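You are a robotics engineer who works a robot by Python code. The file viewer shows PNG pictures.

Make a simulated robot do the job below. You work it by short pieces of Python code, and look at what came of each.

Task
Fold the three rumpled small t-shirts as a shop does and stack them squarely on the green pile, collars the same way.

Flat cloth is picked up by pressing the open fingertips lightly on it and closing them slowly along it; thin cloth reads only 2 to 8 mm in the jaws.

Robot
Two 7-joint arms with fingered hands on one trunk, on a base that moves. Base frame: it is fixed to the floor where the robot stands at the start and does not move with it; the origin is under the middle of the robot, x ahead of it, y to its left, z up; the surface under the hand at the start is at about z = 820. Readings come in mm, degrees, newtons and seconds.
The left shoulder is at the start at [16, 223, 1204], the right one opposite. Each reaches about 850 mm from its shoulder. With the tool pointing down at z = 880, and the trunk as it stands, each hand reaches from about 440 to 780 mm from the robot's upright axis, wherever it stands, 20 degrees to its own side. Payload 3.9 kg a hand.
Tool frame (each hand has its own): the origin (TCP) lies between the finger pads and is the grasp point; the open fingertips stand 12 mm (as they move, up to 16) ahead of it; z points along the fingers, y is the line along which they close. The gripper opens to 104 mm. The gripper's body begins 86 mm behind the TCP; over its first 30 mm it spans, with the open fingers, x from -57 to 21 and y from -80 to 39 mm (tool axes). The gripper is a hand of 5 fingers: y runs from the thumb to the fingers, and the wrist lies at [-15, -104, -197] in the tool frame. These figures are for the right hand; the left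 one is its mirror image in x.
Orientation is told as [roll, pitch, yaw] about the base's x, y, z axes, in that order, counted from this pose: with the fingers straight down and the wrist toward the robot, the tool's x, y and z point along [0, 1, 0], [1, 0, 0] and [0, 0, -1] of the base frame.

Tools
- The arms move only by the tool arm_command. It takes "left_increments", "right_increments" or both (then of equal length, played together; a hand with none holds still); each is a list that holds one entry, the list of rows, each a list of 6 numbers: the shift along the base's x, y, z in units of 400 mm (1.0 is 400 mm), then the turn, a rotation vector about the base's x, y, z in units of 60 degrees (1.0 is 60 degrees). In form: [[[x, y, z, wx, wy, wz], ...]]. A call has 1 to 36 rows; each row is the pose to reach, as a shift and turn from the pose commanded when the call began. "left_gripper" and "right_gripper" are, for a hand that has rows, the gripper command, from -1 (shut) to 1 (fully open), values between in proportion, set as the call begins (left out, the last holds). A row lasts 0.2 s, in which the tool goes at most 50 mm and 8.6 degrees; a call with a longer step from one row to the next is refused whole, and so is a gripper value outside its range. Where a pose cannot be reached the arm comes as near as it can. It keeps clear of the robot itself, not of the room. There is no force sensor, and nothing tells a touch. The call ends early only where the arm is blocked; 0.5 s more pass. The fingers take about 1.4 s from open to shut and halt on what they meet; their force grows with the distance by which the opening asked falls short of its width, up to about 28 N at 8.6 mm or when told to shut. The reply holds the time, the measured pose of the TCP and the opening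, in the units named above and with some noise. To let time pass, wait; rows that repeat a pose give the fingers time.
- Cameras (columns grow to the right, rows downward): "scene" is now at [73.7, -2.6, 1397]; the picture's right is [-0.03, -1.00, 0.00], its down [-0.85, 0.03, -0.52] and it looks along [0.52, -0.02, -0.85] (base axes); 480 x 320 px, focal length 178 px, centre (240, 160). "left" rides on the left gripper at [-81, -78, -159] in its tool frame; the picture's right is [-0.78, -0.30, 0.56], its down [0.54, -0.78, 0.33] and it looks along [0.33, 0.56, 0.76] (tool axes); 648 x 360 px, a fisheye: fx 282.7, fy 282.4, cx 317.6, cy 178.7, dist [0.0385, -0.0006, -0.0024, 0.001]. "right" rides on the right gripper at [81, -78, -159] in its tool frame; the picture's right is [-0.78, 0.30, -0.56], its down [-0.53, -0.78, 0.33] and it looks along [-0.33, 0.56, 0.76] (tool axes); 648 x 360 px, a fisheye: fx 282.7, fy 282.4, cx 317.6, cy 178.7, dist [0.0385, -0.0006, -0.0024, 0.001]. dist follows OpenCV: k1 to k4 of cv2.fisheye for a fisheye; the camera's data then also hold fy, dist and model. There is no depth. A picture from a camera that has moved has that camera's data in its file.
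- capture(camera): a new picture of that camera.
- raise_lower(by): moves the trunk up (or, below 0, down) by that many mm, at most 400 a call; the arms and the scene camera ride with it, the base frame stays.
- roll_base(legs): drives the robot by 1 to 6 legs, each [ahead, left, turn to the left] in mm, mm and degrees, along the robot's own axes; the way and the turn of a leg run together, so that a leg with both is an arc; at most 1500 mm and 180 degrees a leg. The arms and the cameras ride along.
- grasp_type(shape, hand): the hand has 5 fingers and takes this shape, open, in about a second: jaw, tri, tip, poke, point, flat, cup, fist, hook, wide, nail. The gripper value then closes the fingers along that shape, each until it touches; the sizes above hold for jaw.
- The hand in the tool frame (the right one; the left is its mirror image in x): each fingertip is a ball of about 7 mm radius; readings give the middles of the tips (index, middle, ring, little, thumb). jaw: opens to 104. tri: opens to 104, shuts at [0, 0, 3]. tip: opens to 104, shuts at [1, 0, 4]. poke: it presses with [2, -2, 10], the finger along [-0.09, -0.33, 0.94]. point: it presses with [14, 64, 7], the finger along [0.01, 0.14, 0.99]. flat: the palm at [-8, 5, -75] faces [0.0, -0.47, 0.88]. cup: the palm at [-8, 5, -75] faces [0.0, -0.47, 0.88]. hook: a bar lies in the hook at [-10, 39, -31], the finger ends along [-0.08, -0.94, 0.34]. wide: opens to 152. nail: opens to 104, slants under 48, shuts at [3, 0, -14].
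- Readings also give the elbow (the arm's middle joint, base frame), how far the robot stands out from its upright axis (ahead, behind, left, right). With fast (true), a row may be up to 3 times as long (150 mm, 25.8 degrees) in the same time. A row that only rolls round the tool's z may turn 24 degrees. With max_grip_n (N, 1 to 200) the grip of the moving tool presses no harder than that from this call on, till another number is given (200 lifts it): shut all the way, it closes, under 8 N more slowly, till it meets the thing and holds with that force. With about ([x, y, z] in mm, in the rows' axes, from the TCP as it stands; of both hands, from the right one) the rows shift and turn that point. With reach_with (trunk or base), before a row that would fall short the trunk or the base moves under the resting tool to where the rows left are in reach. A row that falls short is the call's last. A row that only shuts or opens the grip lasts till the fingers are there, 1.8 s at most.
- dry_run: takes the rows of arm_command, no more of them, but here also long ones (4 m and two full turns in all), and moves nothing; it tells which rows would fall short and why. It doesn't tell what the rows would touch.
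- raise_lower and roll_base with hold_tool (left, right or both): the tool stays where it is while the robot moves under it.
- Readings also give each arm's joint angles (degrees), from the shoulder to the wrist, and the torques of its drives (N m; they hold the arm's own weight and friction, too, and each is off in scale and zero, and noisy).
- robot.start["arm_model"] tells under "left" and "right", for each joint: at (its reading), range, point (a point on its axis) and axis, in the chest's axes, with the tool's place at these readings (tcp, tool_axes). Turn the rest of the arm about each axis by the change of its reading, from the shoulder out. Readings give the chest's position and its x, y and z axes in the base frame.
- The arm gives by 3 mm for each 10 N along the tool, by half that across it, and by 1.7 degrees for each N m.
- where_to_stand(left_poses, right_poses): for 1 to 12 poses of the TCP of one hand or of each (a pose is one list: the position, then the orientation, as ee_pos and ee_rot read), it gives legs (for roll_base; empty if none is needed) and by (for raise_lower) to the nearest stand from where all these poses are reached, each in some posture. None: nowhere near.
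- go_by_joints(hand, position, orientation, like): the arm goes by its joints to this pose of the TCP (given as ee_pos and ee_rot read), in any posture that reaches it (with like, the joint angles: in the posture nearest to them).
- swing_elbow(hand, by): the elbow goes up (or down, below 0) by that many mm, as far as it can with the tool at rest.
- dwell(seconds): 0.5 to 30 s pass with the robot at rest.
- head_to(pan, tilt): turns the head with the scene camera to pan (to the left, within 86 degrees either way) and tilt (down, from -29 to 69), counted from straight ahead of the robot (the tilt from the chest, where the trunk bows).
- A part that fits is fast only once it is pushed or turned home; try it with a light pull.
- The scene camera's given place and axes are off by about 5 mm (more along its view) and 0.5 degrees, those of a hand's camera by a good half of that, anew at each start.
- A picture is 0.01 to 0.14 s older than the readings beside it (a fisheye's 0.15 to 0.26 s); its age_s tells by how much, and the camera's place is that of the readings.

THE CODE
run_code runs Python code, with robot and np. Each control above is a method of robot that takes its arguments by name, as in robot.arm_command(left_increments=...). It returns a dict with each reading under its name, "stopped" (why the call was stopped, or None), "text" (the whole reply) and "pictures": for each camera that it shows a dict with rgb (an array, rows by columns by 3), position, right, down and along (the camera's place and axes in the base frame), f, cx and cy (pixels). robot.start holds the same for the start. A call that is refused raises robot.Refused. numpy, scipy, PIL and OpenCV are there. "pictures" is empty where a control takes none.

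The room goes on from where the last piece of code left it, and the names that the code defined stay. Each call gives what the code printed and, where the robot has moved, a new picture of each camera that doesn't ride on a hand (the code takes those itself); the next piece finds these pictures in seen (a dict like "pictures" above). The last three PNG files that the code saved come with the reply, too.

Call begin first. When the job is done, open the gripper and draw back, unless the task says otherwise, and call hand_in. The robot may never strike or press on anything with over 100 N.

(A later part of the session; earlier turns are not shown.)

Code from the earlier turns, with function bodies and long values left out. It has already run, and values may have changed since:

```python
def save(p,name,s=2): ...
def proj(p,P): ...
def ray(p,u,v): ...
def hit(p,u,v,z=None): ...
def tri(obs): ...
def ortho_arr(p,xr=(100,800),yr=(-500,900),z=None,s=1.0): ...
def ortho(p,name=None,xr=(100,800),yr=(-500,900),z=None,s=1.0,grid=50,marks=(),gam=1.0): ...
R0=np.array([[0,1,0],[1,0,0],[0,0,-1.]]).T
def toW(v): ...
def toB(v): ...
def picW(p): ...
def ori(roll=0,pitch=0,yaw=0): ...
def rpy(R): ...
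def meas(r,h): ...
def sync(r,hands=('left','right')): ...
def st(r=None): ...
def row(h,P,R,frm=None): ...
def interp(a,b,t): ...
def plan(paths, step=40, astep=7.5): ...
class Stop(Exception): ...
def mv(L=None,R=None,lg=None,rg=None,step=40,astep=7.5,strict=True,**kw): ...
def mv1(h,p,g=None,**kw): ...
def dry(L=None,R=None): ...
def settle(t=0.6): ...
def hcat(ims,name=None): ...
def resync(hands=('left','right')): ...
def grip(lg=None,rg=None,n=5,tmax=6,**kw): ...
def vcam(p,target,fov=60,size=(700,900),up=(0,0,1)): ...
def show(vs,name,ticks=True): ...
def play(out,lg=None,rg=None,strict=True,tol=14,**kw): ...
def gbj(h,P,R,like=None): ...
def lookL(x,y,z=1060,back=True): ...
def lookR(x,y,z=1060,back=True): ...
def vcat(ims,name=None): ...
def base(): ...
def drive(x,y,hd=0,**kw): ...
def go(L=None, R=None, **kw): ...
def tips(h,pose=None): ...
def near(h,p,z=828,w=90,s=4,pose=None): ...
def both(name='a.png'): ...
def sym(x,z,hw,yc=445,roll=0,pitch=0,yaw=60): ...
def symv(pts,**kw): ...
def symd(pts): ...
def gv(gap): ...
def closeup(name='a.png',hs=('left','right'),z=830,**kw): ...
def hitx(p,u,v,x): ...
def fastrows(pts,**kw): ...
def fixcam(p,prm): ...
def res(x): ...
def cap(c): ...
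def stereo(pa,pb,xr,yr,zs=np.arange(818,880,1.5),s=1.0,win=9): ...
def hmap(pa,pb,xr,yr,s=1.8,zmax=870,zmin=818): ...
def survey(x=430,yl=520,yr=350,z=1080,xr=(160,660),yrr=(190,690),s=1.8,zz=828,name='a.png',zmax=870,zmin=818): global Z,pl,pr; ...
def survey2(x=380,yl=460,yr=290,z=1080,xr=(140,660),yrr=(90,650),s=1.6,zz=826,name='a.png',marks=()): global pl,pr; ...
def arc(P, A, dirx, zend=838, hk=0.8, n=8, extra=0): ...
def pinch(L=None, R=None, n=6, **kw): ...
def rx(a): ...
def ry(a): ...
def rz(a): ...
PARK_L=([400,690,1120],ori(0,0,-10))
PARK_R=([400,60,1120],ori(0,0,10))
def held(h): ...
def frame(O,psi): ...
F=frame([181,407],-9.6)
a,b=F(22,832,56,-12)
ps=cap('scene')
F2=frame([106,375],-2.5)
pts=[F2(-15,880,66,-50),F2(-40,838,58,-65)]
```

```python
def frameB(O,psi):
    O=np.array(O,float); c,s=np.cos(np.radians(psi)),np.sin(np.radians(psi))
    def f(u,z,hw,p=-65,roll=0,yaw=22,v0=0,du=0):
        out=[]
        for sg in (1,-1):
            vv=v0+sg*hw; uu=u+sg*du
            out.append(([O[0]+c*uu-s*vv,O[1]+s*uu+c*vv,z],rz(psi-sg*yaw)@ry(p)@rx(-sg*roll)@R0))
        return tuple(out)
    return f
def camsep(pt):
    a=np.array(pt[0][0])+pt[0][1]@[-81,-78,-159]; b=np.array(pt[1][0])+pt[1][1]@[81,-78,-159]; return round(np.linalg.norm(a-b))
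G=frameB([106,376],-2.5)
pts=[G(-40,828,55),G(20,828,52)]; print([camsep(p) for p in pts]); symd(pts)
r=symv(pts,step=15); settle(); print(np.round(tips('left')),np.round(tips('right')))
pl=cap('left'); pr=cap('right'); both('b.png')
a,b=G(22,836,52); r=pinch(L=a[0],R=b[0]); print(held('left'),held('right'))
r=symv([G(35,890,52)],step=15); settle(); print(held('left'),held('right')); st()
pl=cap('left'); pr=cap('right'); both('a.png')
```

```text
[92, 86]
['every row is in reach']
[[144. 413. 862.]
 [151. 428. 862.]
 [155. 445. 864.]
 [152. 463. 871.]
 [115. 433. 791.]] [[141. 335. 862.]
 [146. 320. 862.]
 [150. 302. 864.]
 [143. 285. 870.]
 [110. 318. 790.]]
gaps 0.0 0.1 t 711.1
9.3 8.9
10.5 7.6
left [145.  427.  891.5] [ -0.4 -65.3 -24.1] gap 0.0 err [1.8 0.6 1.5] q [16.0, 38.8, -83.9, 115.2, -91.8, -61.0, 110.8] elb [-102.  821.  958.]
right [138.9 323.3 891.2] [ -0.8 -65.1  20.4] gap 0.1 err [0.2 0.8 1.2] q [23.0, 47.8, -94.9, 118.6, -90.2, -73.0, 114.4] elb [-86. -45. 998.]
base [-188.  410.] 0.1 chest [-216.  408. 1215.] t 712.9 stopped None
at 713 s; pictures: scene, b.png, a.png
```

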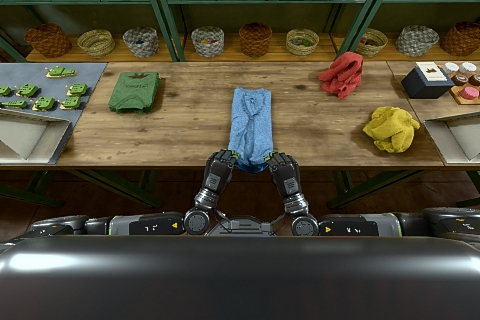

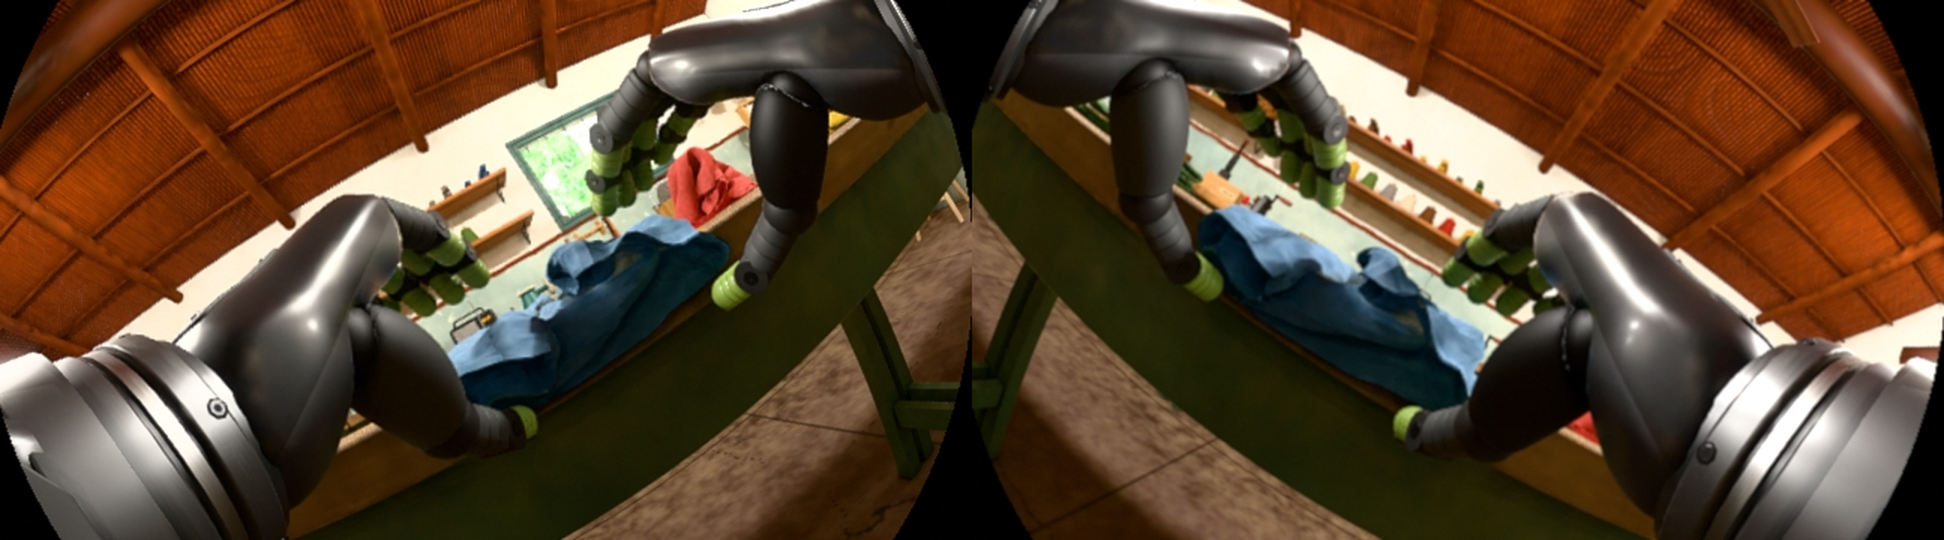

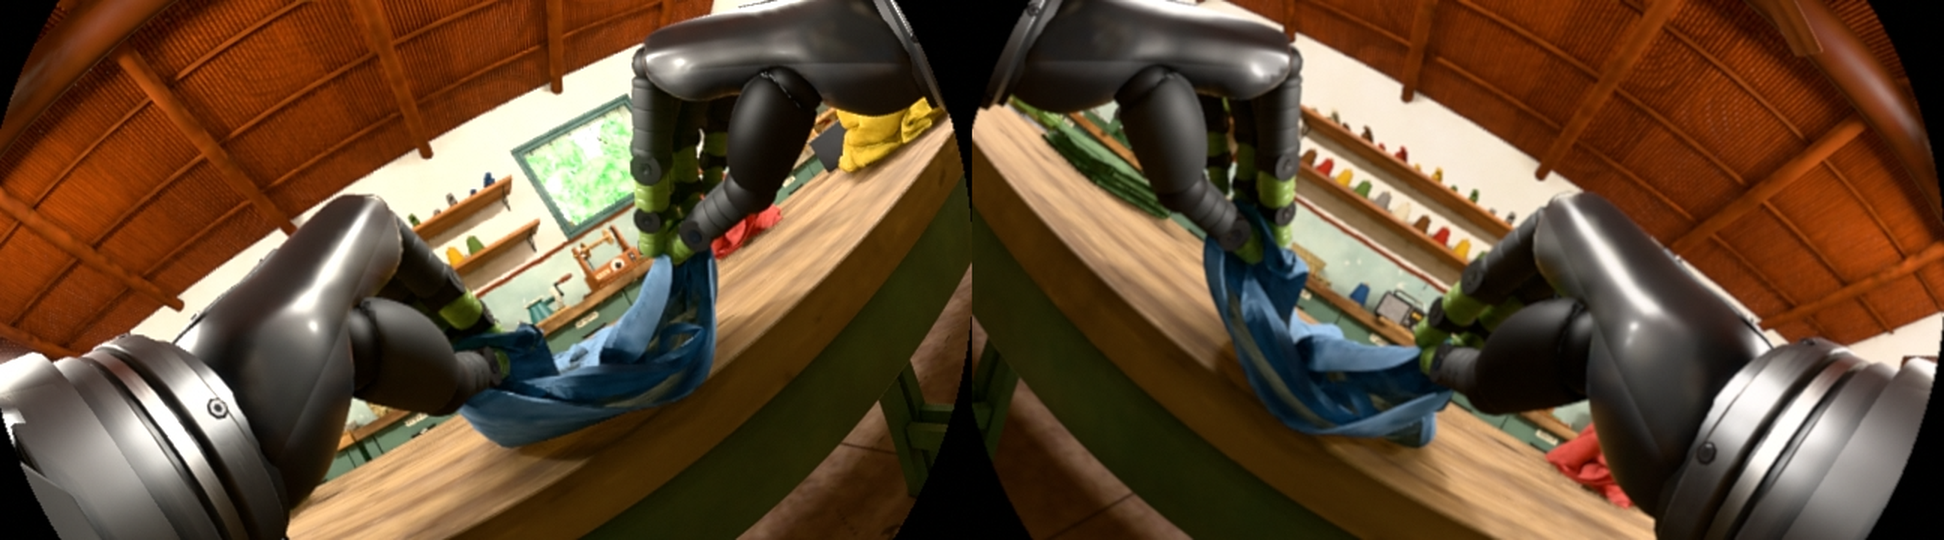

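```python
r=robot.roll_base(legs=[[-50,-20,0]],hold_tool='both'); sync(r); st(); print(r['stands out'])
G=frameB([84,377],-2.0)
pts=[G(22,850,54),G(22,836,56)]
symd(pts+[G(-35,830,56,-80),G(36,830,52,-80)])
r=symv(pts,step=15)
r=grip(lg=gv(76),rg=gv(76))
r=symv([G(-30,825,56,-80)],step=15); settle()
pl=cap('left'); pr=cap('right'); both('a.png'); ps=cap('scene'); ortho(ps,'b.png',xr=(30,600),yr=(200,560),z=825,s=1.6)
```

```text
left [146.9 425.7 892.2] [ -0.4 -65.3 -24.1] gap 0.0 err [0. 0. 0.] q [21.4, 40.8, -81.6, 112.0, -88.3, -57.4, 116.3] elb [-127.  810.  974.]
right [139.4 323.6 891.5] [ -0.7 -65.1  20.3] gap 0.1 err [0. 0. 0.] q [28.0, 43.2, -92.1, 114.0, -83.9, -68.9, 114.5] elb [-106.  -44.  992.]
base [-237.  390.] 0.0 chest [-264.  387. 1216.] t 715.1 stopped None
[406.0, 349.0, 489.0, 497.0]
['every row is in reach']
gaps 77.4 76.7 t 718.8
at 722 s; pictures: scene, a.png, b.png
```

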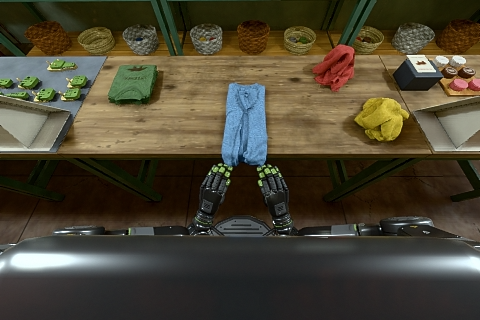

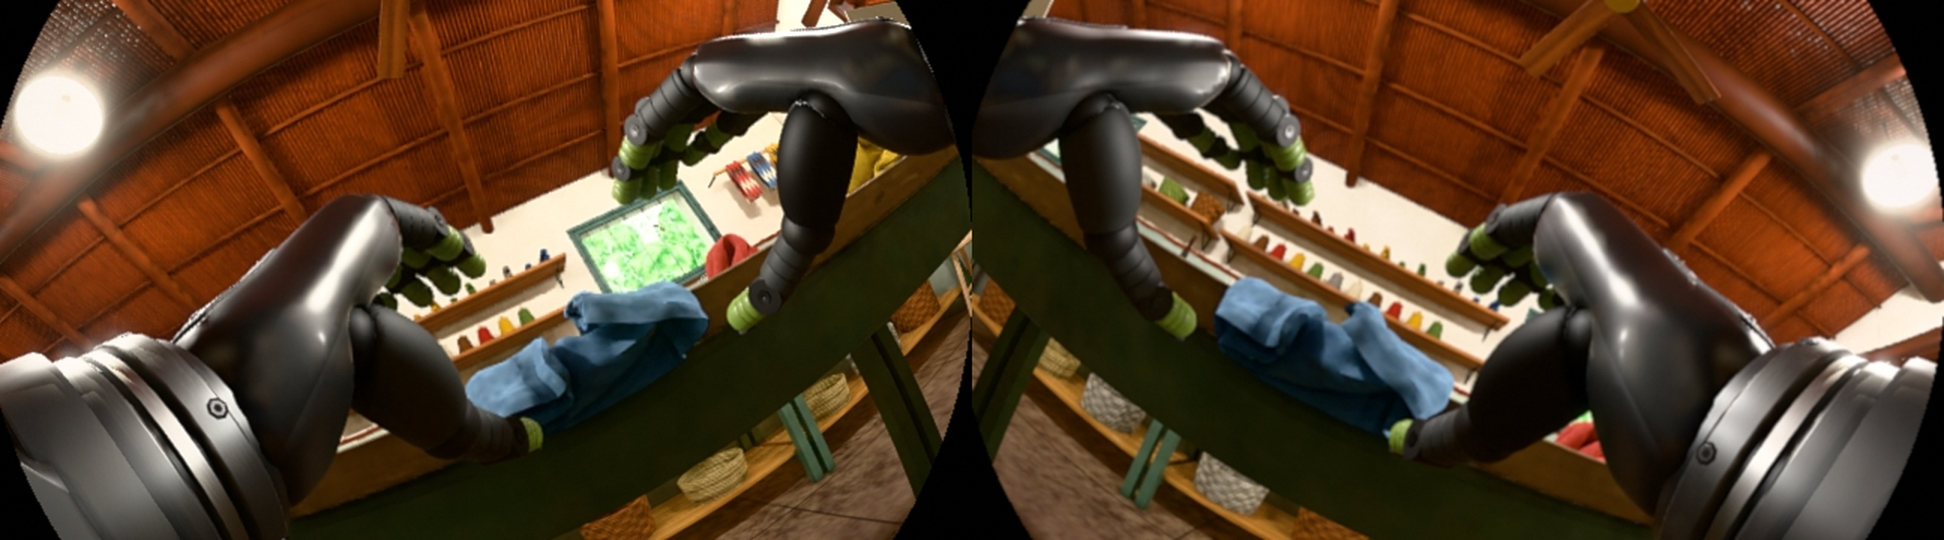

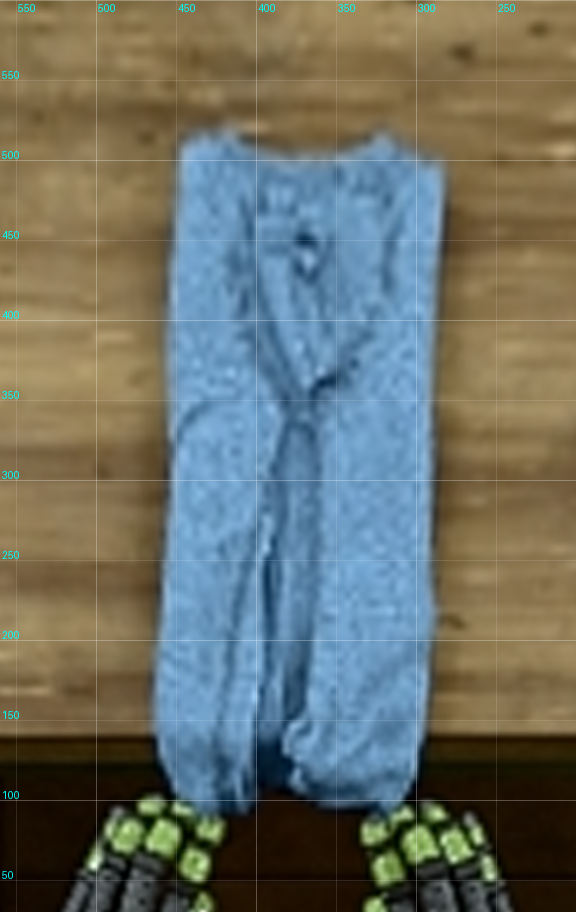

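```python
v1=vcam(pl,[110,375,815],60,size=(900,600)); v2=vcam(pr,[110,375,815],60,size=(900,600)); show([v1,v2],'a.png')
```

```text
at 722 s; pictures: a.png
```

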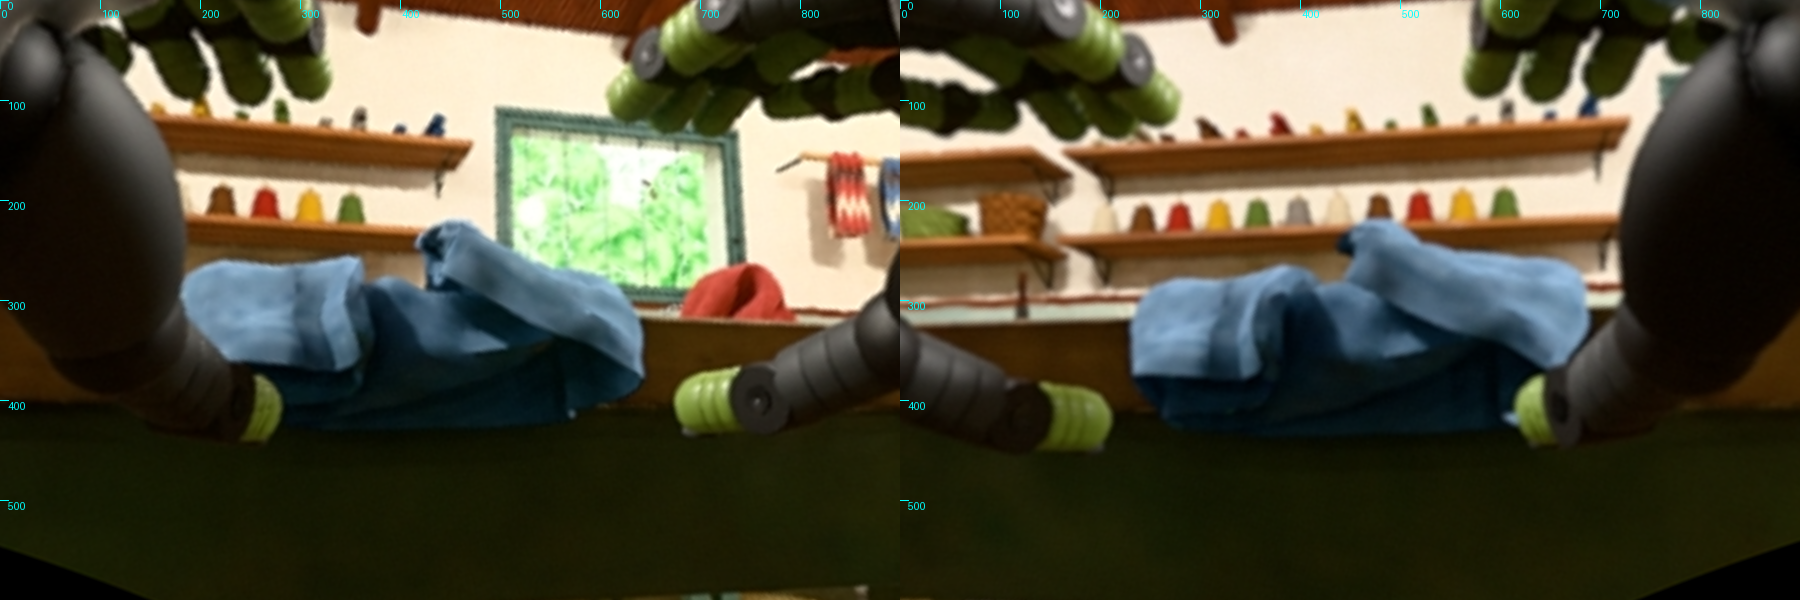

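```python
print(tri([(v1,570,420),(v2,607,424)])); print(tri([(v1,335,370),(v2,352,378)])); print(tri([(v1,465,222),(v2,470,222)])); print(tri([(v1,510,347),(v2,515,350)]))
print(hitx(v1,450,428,125),hitx(v2,400,437,125),hitx(v1,700,405,148),hitx(v1,660,318,148))
```

```text
(array([132.00867826, 324.47298721, 775.3401983 ]), [np.float64(0.5188772252929187), np.float64(0.5188772252925387)])
(array([123.50096233, 411.4373653 , 791.32128953]), [np.float64(0.6718199547505226), np.float64(0.6718199547505992)])
(array([113.90398199, 368.7549139 , 842.81718391]), [np.float64(0.5131009479768142), np.float64(0.5131009479768792)])
(array([110.8655873 , 353.94848047, 799.05018383]), [np.float64(0.7835089589831623), np.float64(0.783508958983204)])
[125.         371.46477542 772.85664016] [125.         394.48557346 770.45927414] [148.         261.49674879 782.36486081] [148.         277.59687689 817.60434431]
at 722 s; pictures: none, as the robot has not moved
```

```python
G=frameB([148,378],0)
pts=[G(-80,812,56,-88,yaw=20),G(-15,812,54,-88,yaw=20)]
print([camsep(p) for p in pts]); symd(pts)
r=go(L=pts[0][0],R=pts[0][1],lg=1,rg=1); settle(1.5)
r=symv(pts[1:],step=15); settle(); st(); print(np.round(tips('left')),np.round(tips('right')))
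pl=cap('left'); pr=cap('right'); both('a.png')
```

```text
[70, 66]
['every row is in reach']
left [133.9 431.5 811.7] [  0.7 -87.9 -20.6] gap 98.4 err [ 0.9 -0.5 -0.3] q [17.4, 23.0, -85.3, 69.8, -117.2, -87.3, 143.7] elb [-133.  720.  918.]
right [135.3 322.7 809.1] [  5.9 -88.   14.2] gap 97.0 err [ 2.3 -1.3 -2.9] q [22.9, 25.4, -94.8, 70.2, -110.2, -92.8, 143.8] elb [-110.   43.  933.]
base [-237.  391.] 0.0 chest [-264.  389. 1214.] t 727.5 stopped None
[[136. 424. 870.]
 [142. 440. 870.]
 [144. 458. 873.]
 [132. 478. 869.]
 [133. 432. 753.]] [[136. 331. 870.]
 [143. 315. 870.]
 [144. 299. 871.]
 [132. 279. 869.]
 [132. 323. 754.]]
at 728 s; pictures: scene, a.png
```

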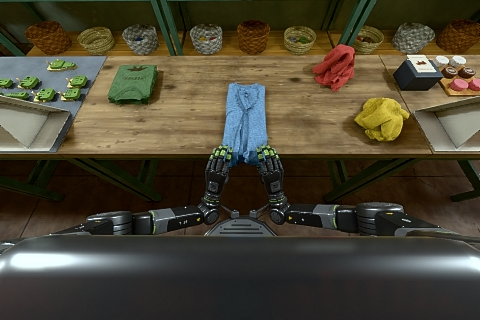

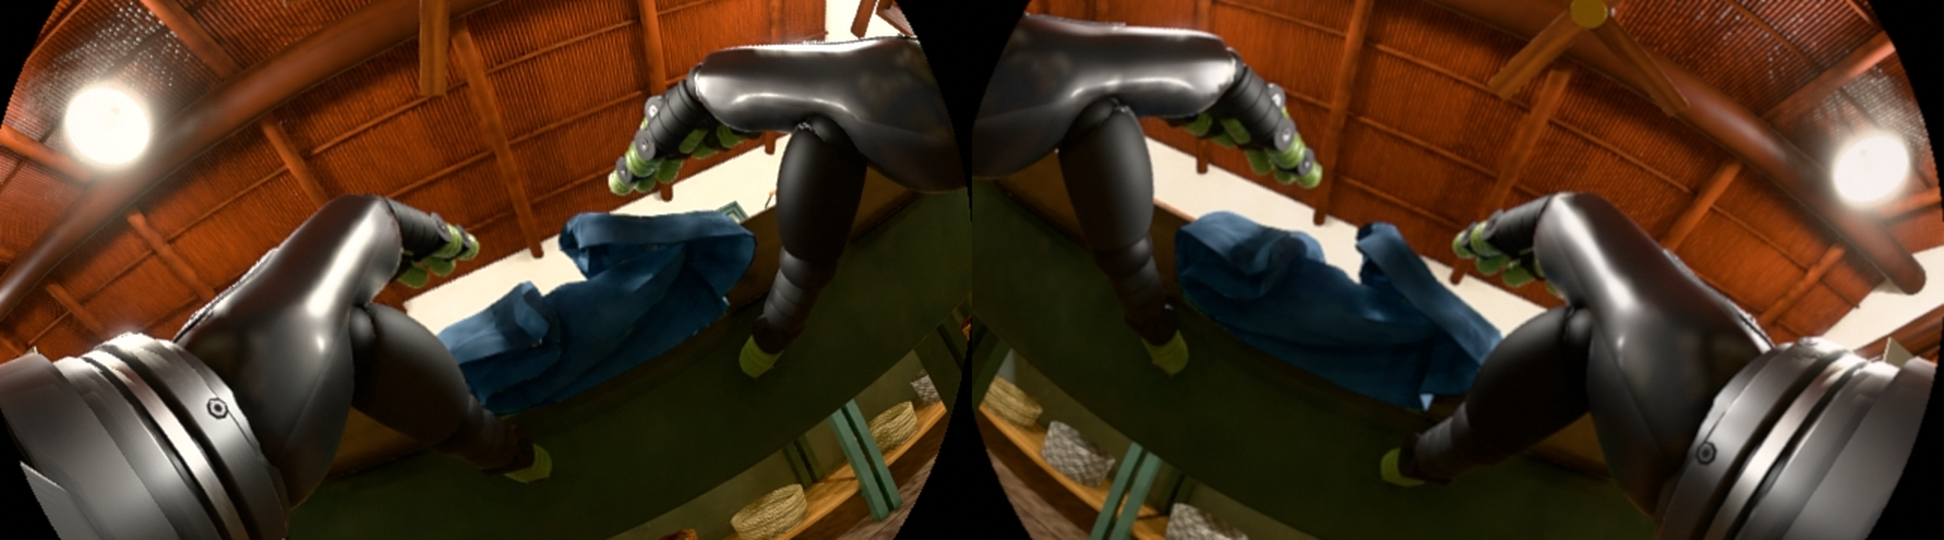

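```python
r=symv([G(-12,812,54,-88,yaw=20)])
a,b=G(-13,834,54,-88,yaw=20); r=pinch(L=a[0],R=b[0],n=10); print(held('left'),held('right'))
r=symv([G(0,890,55,-80,yaw=21)],step=15); settle(); print(held('left'),held('right')); st()
pl=cap('left'); pr=cap('right'); both('a.png')
```

```text
gaps 14.9 16.3 t 735.6
33.8 35.6
NOTE ['stopped in row 4 (left hand): the arm was blocked; the commanded pose is now the measured one']
STOPPED: stopped in row 4 (left hand): the arm was blocked; the commanded pose is now the measured one left off by 34 mm 2 deg right off by 34 mm 2 deg
left [147.3 431.9 856.5] [  0.8 -81.6 -21.2] gap 7.3 err [0. 0. 0.] q [18.5, 31.1, -83.2, 89.0, -110.7, -75.1, 134.1] elb [-132.  762.  941.]
right [146.1 322.4 856.3] [ -0.7 -82.   21.3] gap 5.4 err [0. 0. 0.] q [26.2, 34.2, -94.5, 89.7, -104.5, -82.5, 134.3] elb [-107.   -3.  962.]
base [-237.  390.] 0.0 chest [-263.  389. 1215.] t 736.9 stopped stopped in row 4 (left hand): the arm was blocked; the commanded pose is now the measured one
Traceback (most recent call last):
  File "code88", line 4, in <module>
    r=symv([G(0,890,55,-80,yaw=21)],step=15); settle(); print(held('left'),held('right')); st()
  File "code28", line 5, in symv
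    return mv(L=[p[0] for p in pts],R=[p[1] for p in pts],**kw)
  File "code6", line 74, in mv
    return play(plan(paths,step,astep),lg,rg,strict,**kw)
  File "code21", line 22, in play
    if strict: st(r); raise Stop(bad)
                      ^^^^^^^^^^^^^^^
Stop: stopped in row 4 (left hand): the arm was blocked; the commanded pose is now the measured one left off by 34 mm 2 deg right off by 34 mm 2 deg
at 737 s; pictures: scene
```

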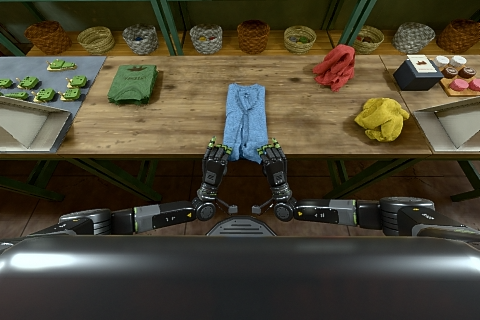

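```python
r=settle(); print(np.round(tips('left')),np.round(tips('right'))); print(r['left_joint torques'],r['right_joint torques'],held('left'),held('right'))
pl=cap('left'); pr=cap('right'); both('a.png')
```

```text
[[148. 429. 853.]
 [152. 442. 852.]
 [158. 458. 857.]
 [152. 476. 915.]
 [145. 430. 834.]] [[144. 327. 850.]
 [151. 313. 853.]
 [156. 298. 855.]
 [156. 280. 899.]
 [145. 322. 835.]]
[6.57, 2.88, 2.35, 5.02, -0.56, -0.82, 0.01] [7.53, 2.02, 2.99, 4.26, -0.73, -0.82, -0.02] 17.5 15.9
at 739 s; pictures: scene, a.png
```

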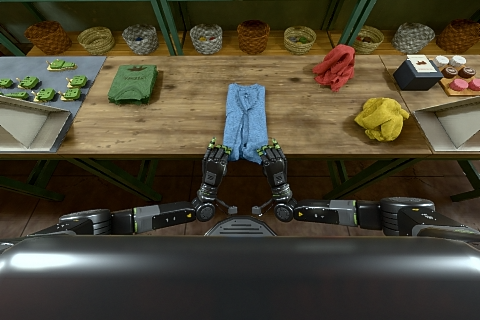

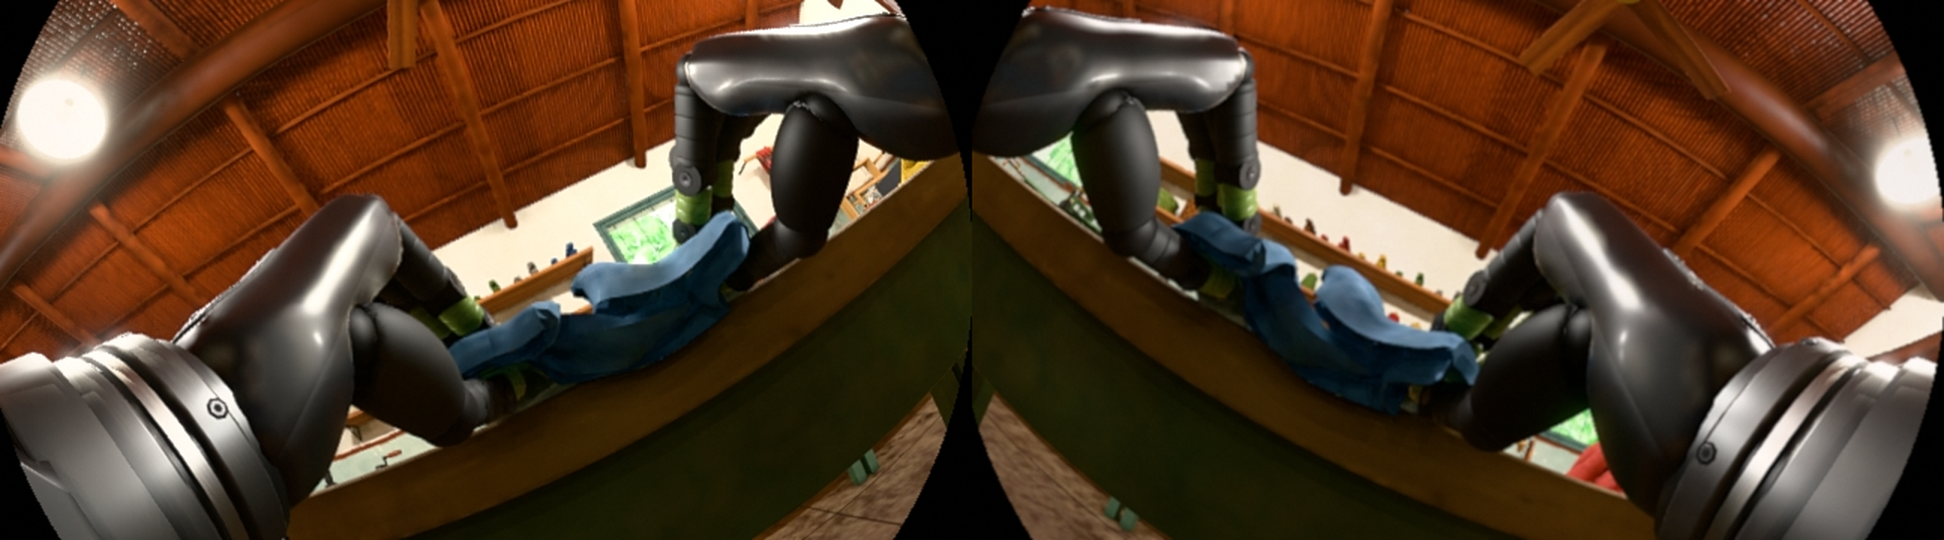

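```python
resync()
r=symv([G(0,885,55,-78,yaw=22)],step=10); settle(); print(held('left'),held('right'),r['left_fingertips'],r['right_fingertips']); st()
pl=cap('left'); pr=cap('right'); both('a.png')
```

```text
17.5 15.9 [[-2.8, -3.5, 1.9], [10.8, -4.7, 1.9], [28.5, 0.2, 0.9], [42.9, 55.8, -18.7], [-2.6, -22.2, 1.5]] [[5.0, -5.8, 0.7], [-10.7, -3.3, 1.8], [-26.6, -1.3, 1.1], [-42.8, 41.3, -11.8], [0.3, -21.7, 1.6]]
left [148.3 433.5 885.1] [ -0.1 -77.9 -21.7] gap 7.1 err [0.3 0.5 0.1] q [19.2, 35.8, -81.8, 99.6, -105.4, -68.1, 128.6] elb [-132.  785.  952.]
right [147.2 322.6 885. ] [  0.9 -77.9  21.3] gap 6.0 err [-0.8 -0.4  0. ] q [28.2, 39.3, -93.5, 100.4, -99.9, -75.7, 129.9] elb [-102.  -28.  980.]
base [-237.  391.] 0.0 chest [-264.  388. 1216.] t 741.9 stopped None
at 742 s; pictures: scene, a.png
```

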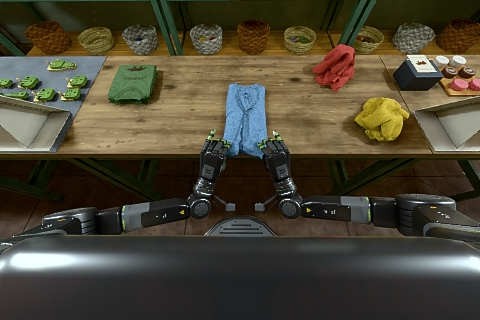

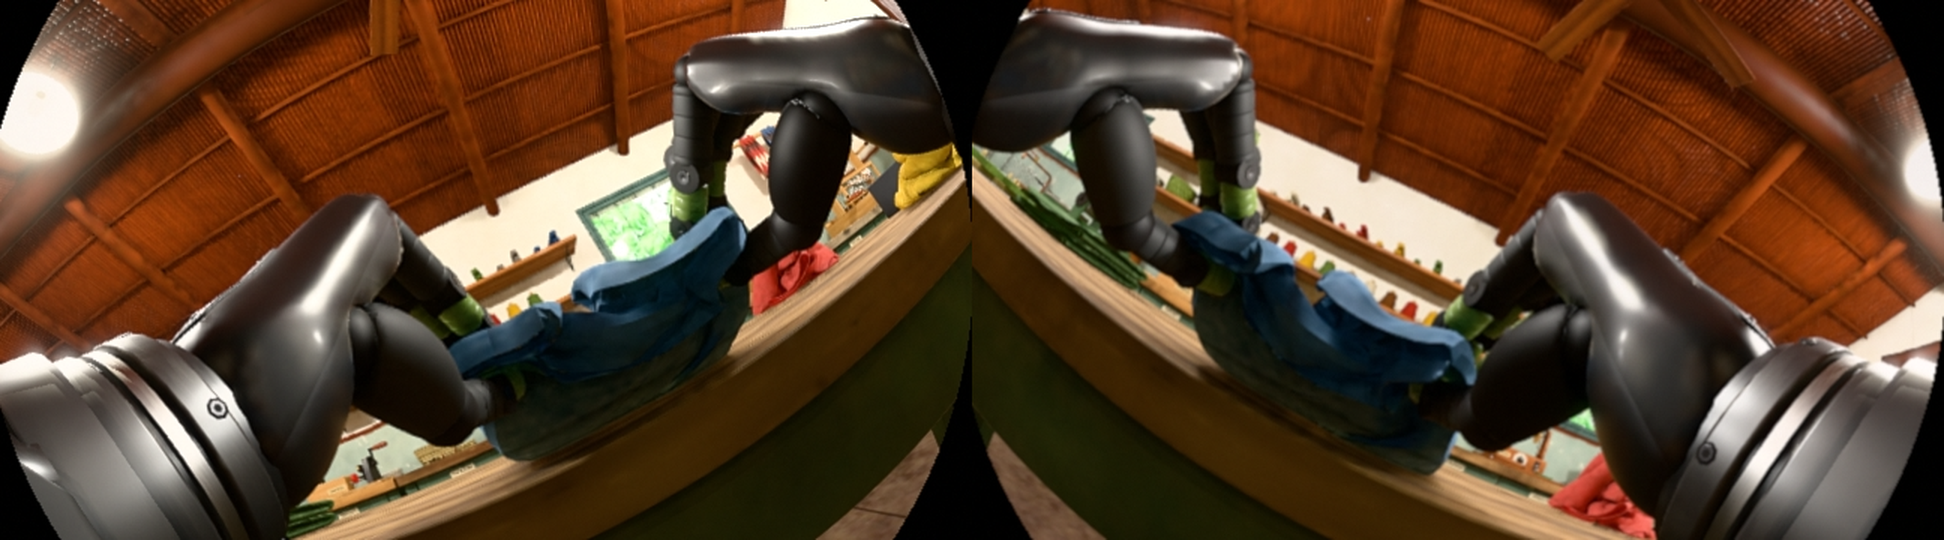

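```python
G=frameB([137,379],-2.0)
def arcpt(t,r=152,hk=0.92,z0=835,z1=862):
    t=np.radians(t); return r-r*np.cos(t), z0+(z1-z0)*t/np.pi+hk*r*np.sin(t)
pts=[]
for t,p,yw,ro in [(35,-68,22,0),(55,-56,24,2),(72,-44,25,4),(90,-32,26,6)]:
    u,z=arcpt(t); pts.append(G(u,z,55,p,roll=ro,yaw=yw))
print([camsep(p) for p in pts]); symd(pts)
r=symv(pts,step=18); st()
r=robot.roll_base(legs=[[90,-10,0]],hold_tool='both'); sync(r); st()
pts=[]
for t,p,yw,ro in [(108,-18,26,8),(126,-4,24,10),(144,10,20,13),(162,22,16,16),(180,32,12,18)]:
    u,z=arcpt(t); pts.append(G(u+(t-90)/9,z,55,p,roll=ro,yaw=yw))
print([camsep(p) for p in pts]); symd(pts)
pl=cap('left'); pr=cap('right'); both('a.png')
```

```text
[92, 117, 128, 130]
['every row is in reach']
left [290.6 428.4 987.4] [ -6.  -31.8 -27.9] gap 7.0 err [-0.2 -0.3 -0.9] q [68.1, 43.7, -83.7, 112.7, 11.9, -39.3, 72.2] elb [   7.  826. 1118.]
right [286.8 317.8 987.9] [  6.4 -31.9  24. ] gap 5.6 err [-0.2 -0.9 -0.4] q [71.9, 47.8, -89.0, 115.4, 7.6, -40.4, 80.4] elb [-1.00e+00 -6.40e+01  1.14e+03]
base [-237.  391.] 0.0 chest [-262.  388. 1216.] t 745.4 stopped None
left [292.7 428.3 988.5] [ -5.8 -31.8 -28. ] gap 7.0 err [0. 0. 0.] q [61.2, 50.8, -82.7, 130.8, 3.6, -49.6, 76.3] elb [  62.  840. 1109.]
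right [289.6 318.  988.2] [  6.4 -32.   23.9] gap 5.6 err [0. 0. 0.] q [65.7, 51.4, -88.9, 132.6, -0.5, -53.9, 83.8] elb [  65.  -88. 1121.]
base [-147.  381.] 0.2 chest [-172.  378. 1214.] t 748.1 stopped None
[116, 88, 61, 48, 44]
['every row is in reach']
at 748 s; pictures: scene, a.png
```

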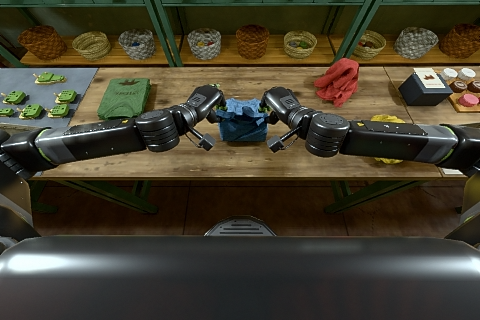

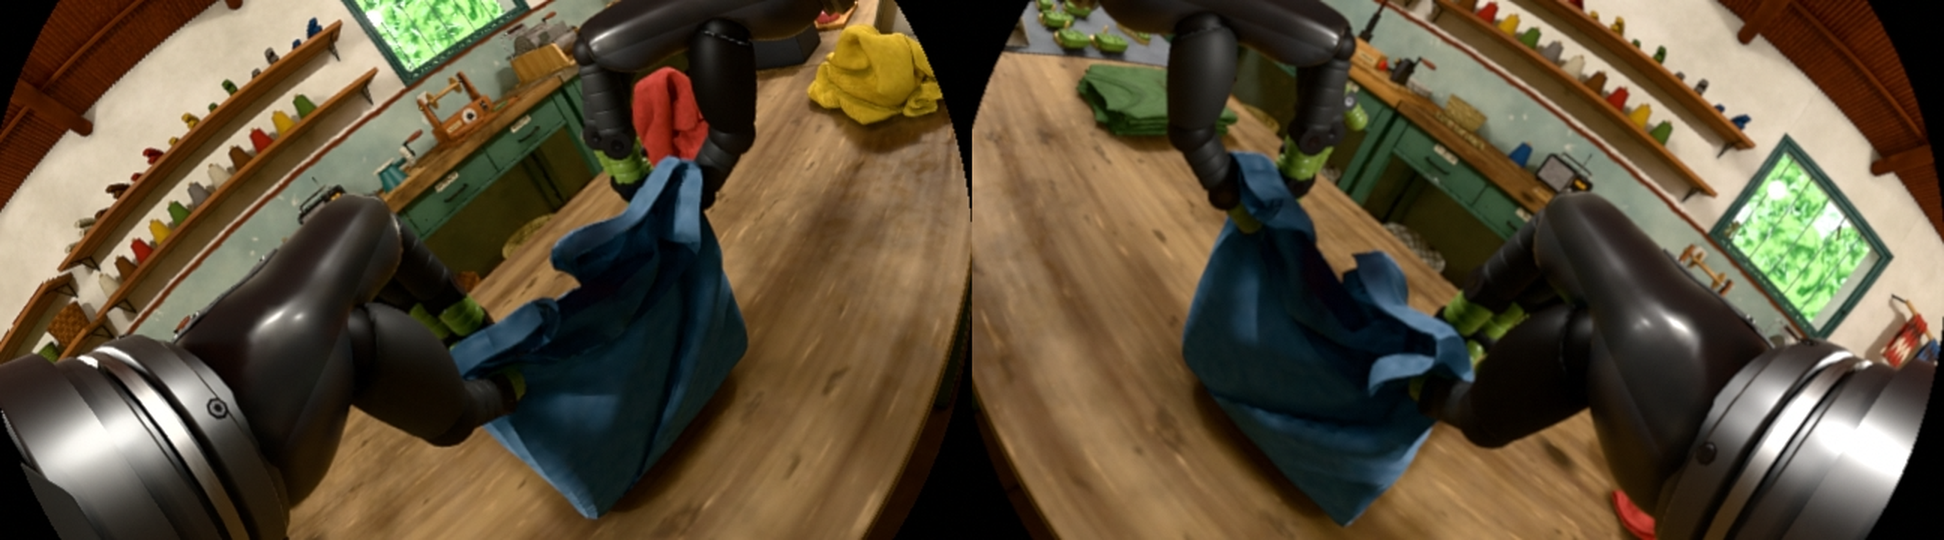

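```python
F=frame([137,379],-2.0)
pts=[]
for t,p in [(108,-16),(126,-2),(144,12),(162,24),(180,34)]:
    u,z=arcpt(t); pts.append(F(u+(t-90)/9,z,55,p,roll=12,yaw=22))
print([camsep(p) for p in pts]); symd(pts)
r=symv(pts,step=18); settle(); st()
pl=cap('left'); pr=cap('right'); both('a.png'); ps=cap('scene'); ortho(ps,'b.png',xr=(200,600),yr=(200,560),z=840,s=1.6)
```

```text
[86, 86, 86, 86, 86]
['left hand would fall short: row 5 (row 5: the arm is stretched; short by 4.0 mm and 1.0 degrees; the last pose is in reach with the trunk moved by -150.0 mm; with reach_with the robot looks for a place from which the rows are in reach)']
NOTE ['left hand out of reach, approached as far as the arm can: row 15 (row 15: the arm is stretched; short by 4.0 mm and 1.0 degrees)']
left [453.4 422.3 864.2] [-24.3  26.2 -26. ] gap 7.0 err [ 0.7 -0.8  2.2] q [76.4, -4.5, -77.1, 7.0, 97.5, -70.6, -7.7] elb [ 183.  556. 1142.]
right [448.7 314.5 860.2] [24.4 26.9 22.2] gap 3.3 err [-0.2  1.4 -1.8] q [75.2, 6.5, -83.7, 26.5, 100.4, -67.5, 4.5] elb [ 186.  136. 1131.]
base [-148.  381.] 0.2 chest [-168.  378. 1218.] t 753.2 stopped None
at 753 s; pictures: scene, a.png, b.png
```

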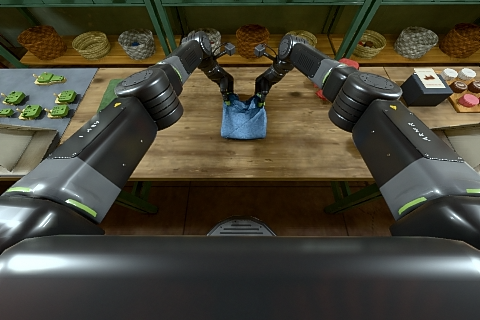

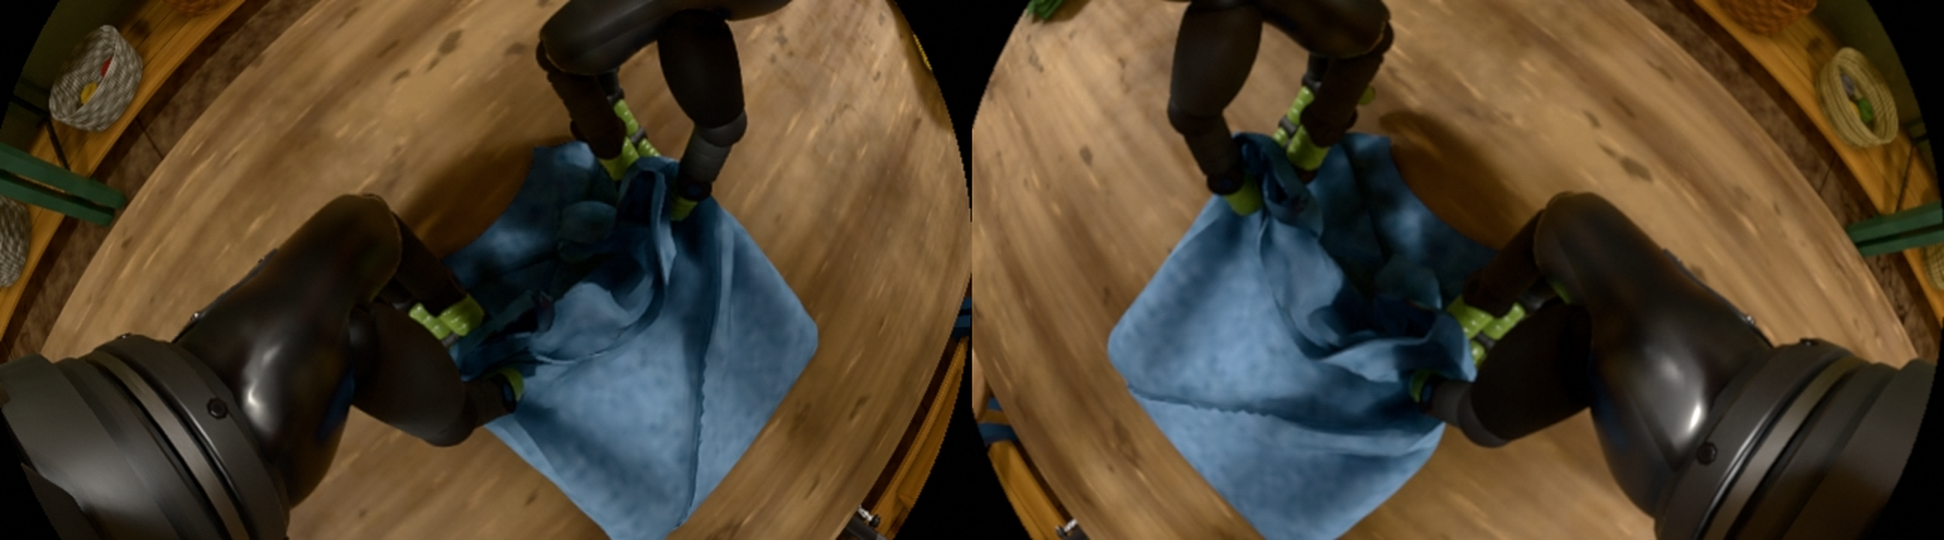

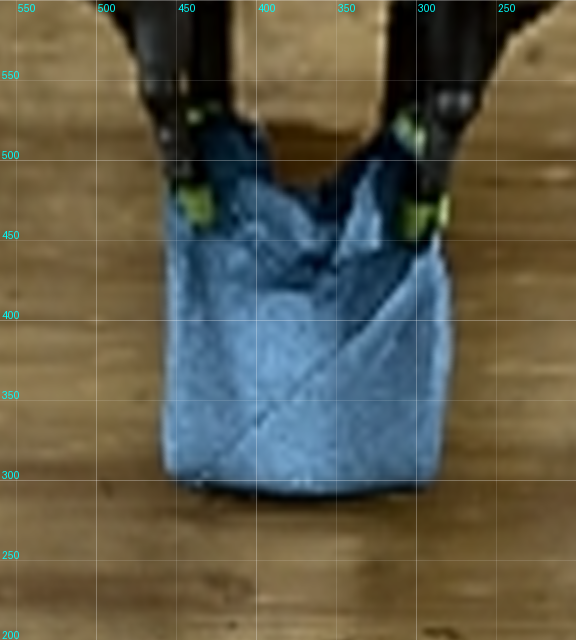

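```python
resync(); r=robot.roll_base(legs=[[85,0,0]],hold_tool='both'); sync(r)
r=symv([F(328,862,56,34,roll=12,yaw=22)],step=10)
r=grip(lg=gv(60),rg=gv(60)); print(np.round(tips('left')),np.round(tips('right')))
pts=[F(345,850,52,25,roll=12,yaw=24),F(420,850,52,20,roll=12,yaw=24),F(425,930,70,10,roll=12,yaw=24)]; symd(pts)
r=symv(pts,step=12)
r=mv(L=PARK_L,R=PARK_R)
survey(x=400,yl=450,yr=300,z=1020,xr=(250,580),yrr=(220,530),s=2.6,zz=845,zmax=885)
```

```text
NOTE ['left hand out of reach, approached as far as the arm can: row 1 (row 1: the arm is stretched; short by 6.0 mm and 0.0 degrees)']
gaps 61.0 59.9 t 758.5
[[493. 403. 843.]
 [497. 419. 838.]
 [503. 433. 836.]
 [515. 447. 838.]
 [434. 438. 877.]] [[491. 331. 844.]
 [493. 315. 838.]
 [498. 299. 835.]
 [508. 284. 839.]
 [430. 300. 877.]]
['left hand would fall short: row 2, 3 (row 2: joint 4 at its end (1 is at the shoulder); short by 60.0 mm and 3.0 degrees; another posture of the arm reaches the last pose; with reach_with the robot looks for a place from which the rows are in reach)', 'right hand would fall short: row 2, 3 (row 2: the arm is stretched; short by 55.0 mm and 3.0 degrees; another posture of the arm reaches the last pose; with reach_with the robot looks for a place from which the rows are in reach)']
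NOTE ['left hand out of reach, approached as far as the arm can: row 4 (row 4: the arm is stretched; short by 7.0 mm and 0.0 degrees)', 'right hand out of reach, approached as far as the arm can: row 4 (row 4: the arm is stretched; short by 4.0 mm and 0.0 degrees)']
STOPPED:  left off by 113 mm 13 deg right off by 107 mm 14 deg
left [484.1 416.4 853. ] [-20.8  16.5 -26.8] gap 60.8 err [0. 0. 0.] q [75.5, -4.6, -79.4, 7.1, 101.0, -61.0, -14.4] elb [ 186.  557. 1134.]
right [491.5 313.8 849.3] [20.6 16.8 22.7] gap 59.6 err [0. 0. 0.] q [75.0, -0.4, -80.0, 11.6, 100.3, -59.8, -10.1] elb [ 184.  176. 1132.]
base [-144.  378.] -0.1 chest [-166.  378. 1216.] t 759.8 stopped None
Traceback (most recent call last):
  File "code93", line 6, in <module>
    r=symv(pts,step=12)
  File "code28", line 5, in symv
    return mv(L=[p[0] for p in pts],R=[p[1] for p in pts],**kw)
  File "code6", line 74, in mv
    return play(plan(paths,step,astep),lg,rg,strict,**kw)
  File "code21", line 22, in play
    if strict: st(r); raise Stop(bad)
                      ^^^^^^^^^^^^^^^
Stop:  left off by 113 mm 13 deg right off by 107 mm 14 deg
at 760 s; pictures: scene
```

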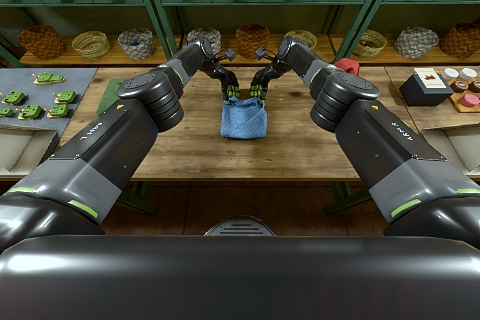

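```python
r=symv([F(348,930,62,12,roll=12,yaw=24)],step=15)
r=mv(L=([330,640,1050],ori(0,0,-20)),R=([330,120,1050],ori(0,0,20)))
drive(-50,380)
r=mv(L=PARK_L,R=PARK_R)
survey(x=400,yl=450,yr=300,z=1020,xr=(250,580),yrr=(220,530),s=2.6,zz=845,zmax=885)
```

```text
base [-5.26e+01  3.82e+02  1.00e-01]
at 776 s; pictures: scene, a.png
```

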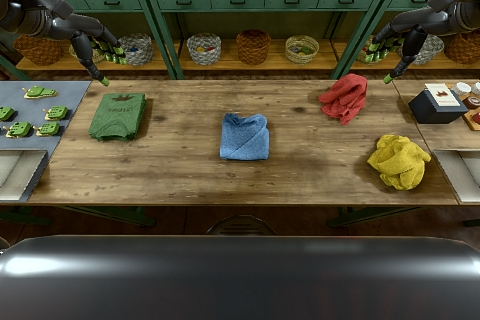

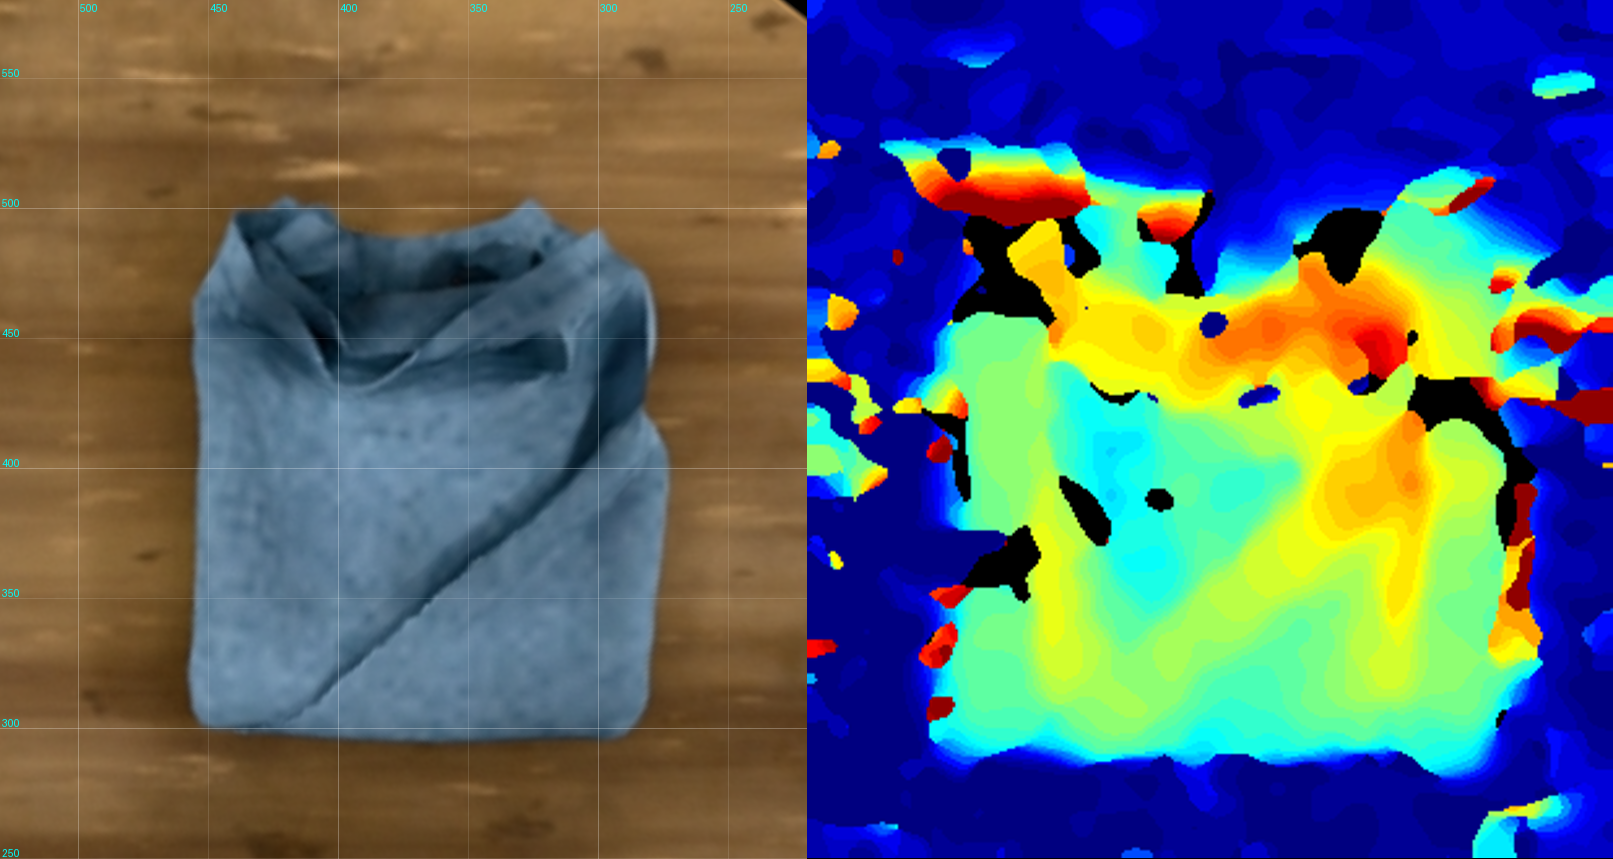

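```python
r=mv(R=([400,340,960],ori(0,0,10)),rg=gv(8))
r=go(R=([408,382,900],ori(0,0,0)))
r=mv(R=[([408,382,857],None),([440,382,857],None),([480,382,856],None),([520,382,856],None),([520,380,920],None)],step=10)
r=mv(R=PARK_R)
survey(x=400,yl=450,yr=300,z=1020,xr=(250,580),yrr=(220,530),s=2.6,zz=845,zmax=885)
```

```text
at 796 s; pictures: scene, a.png
```

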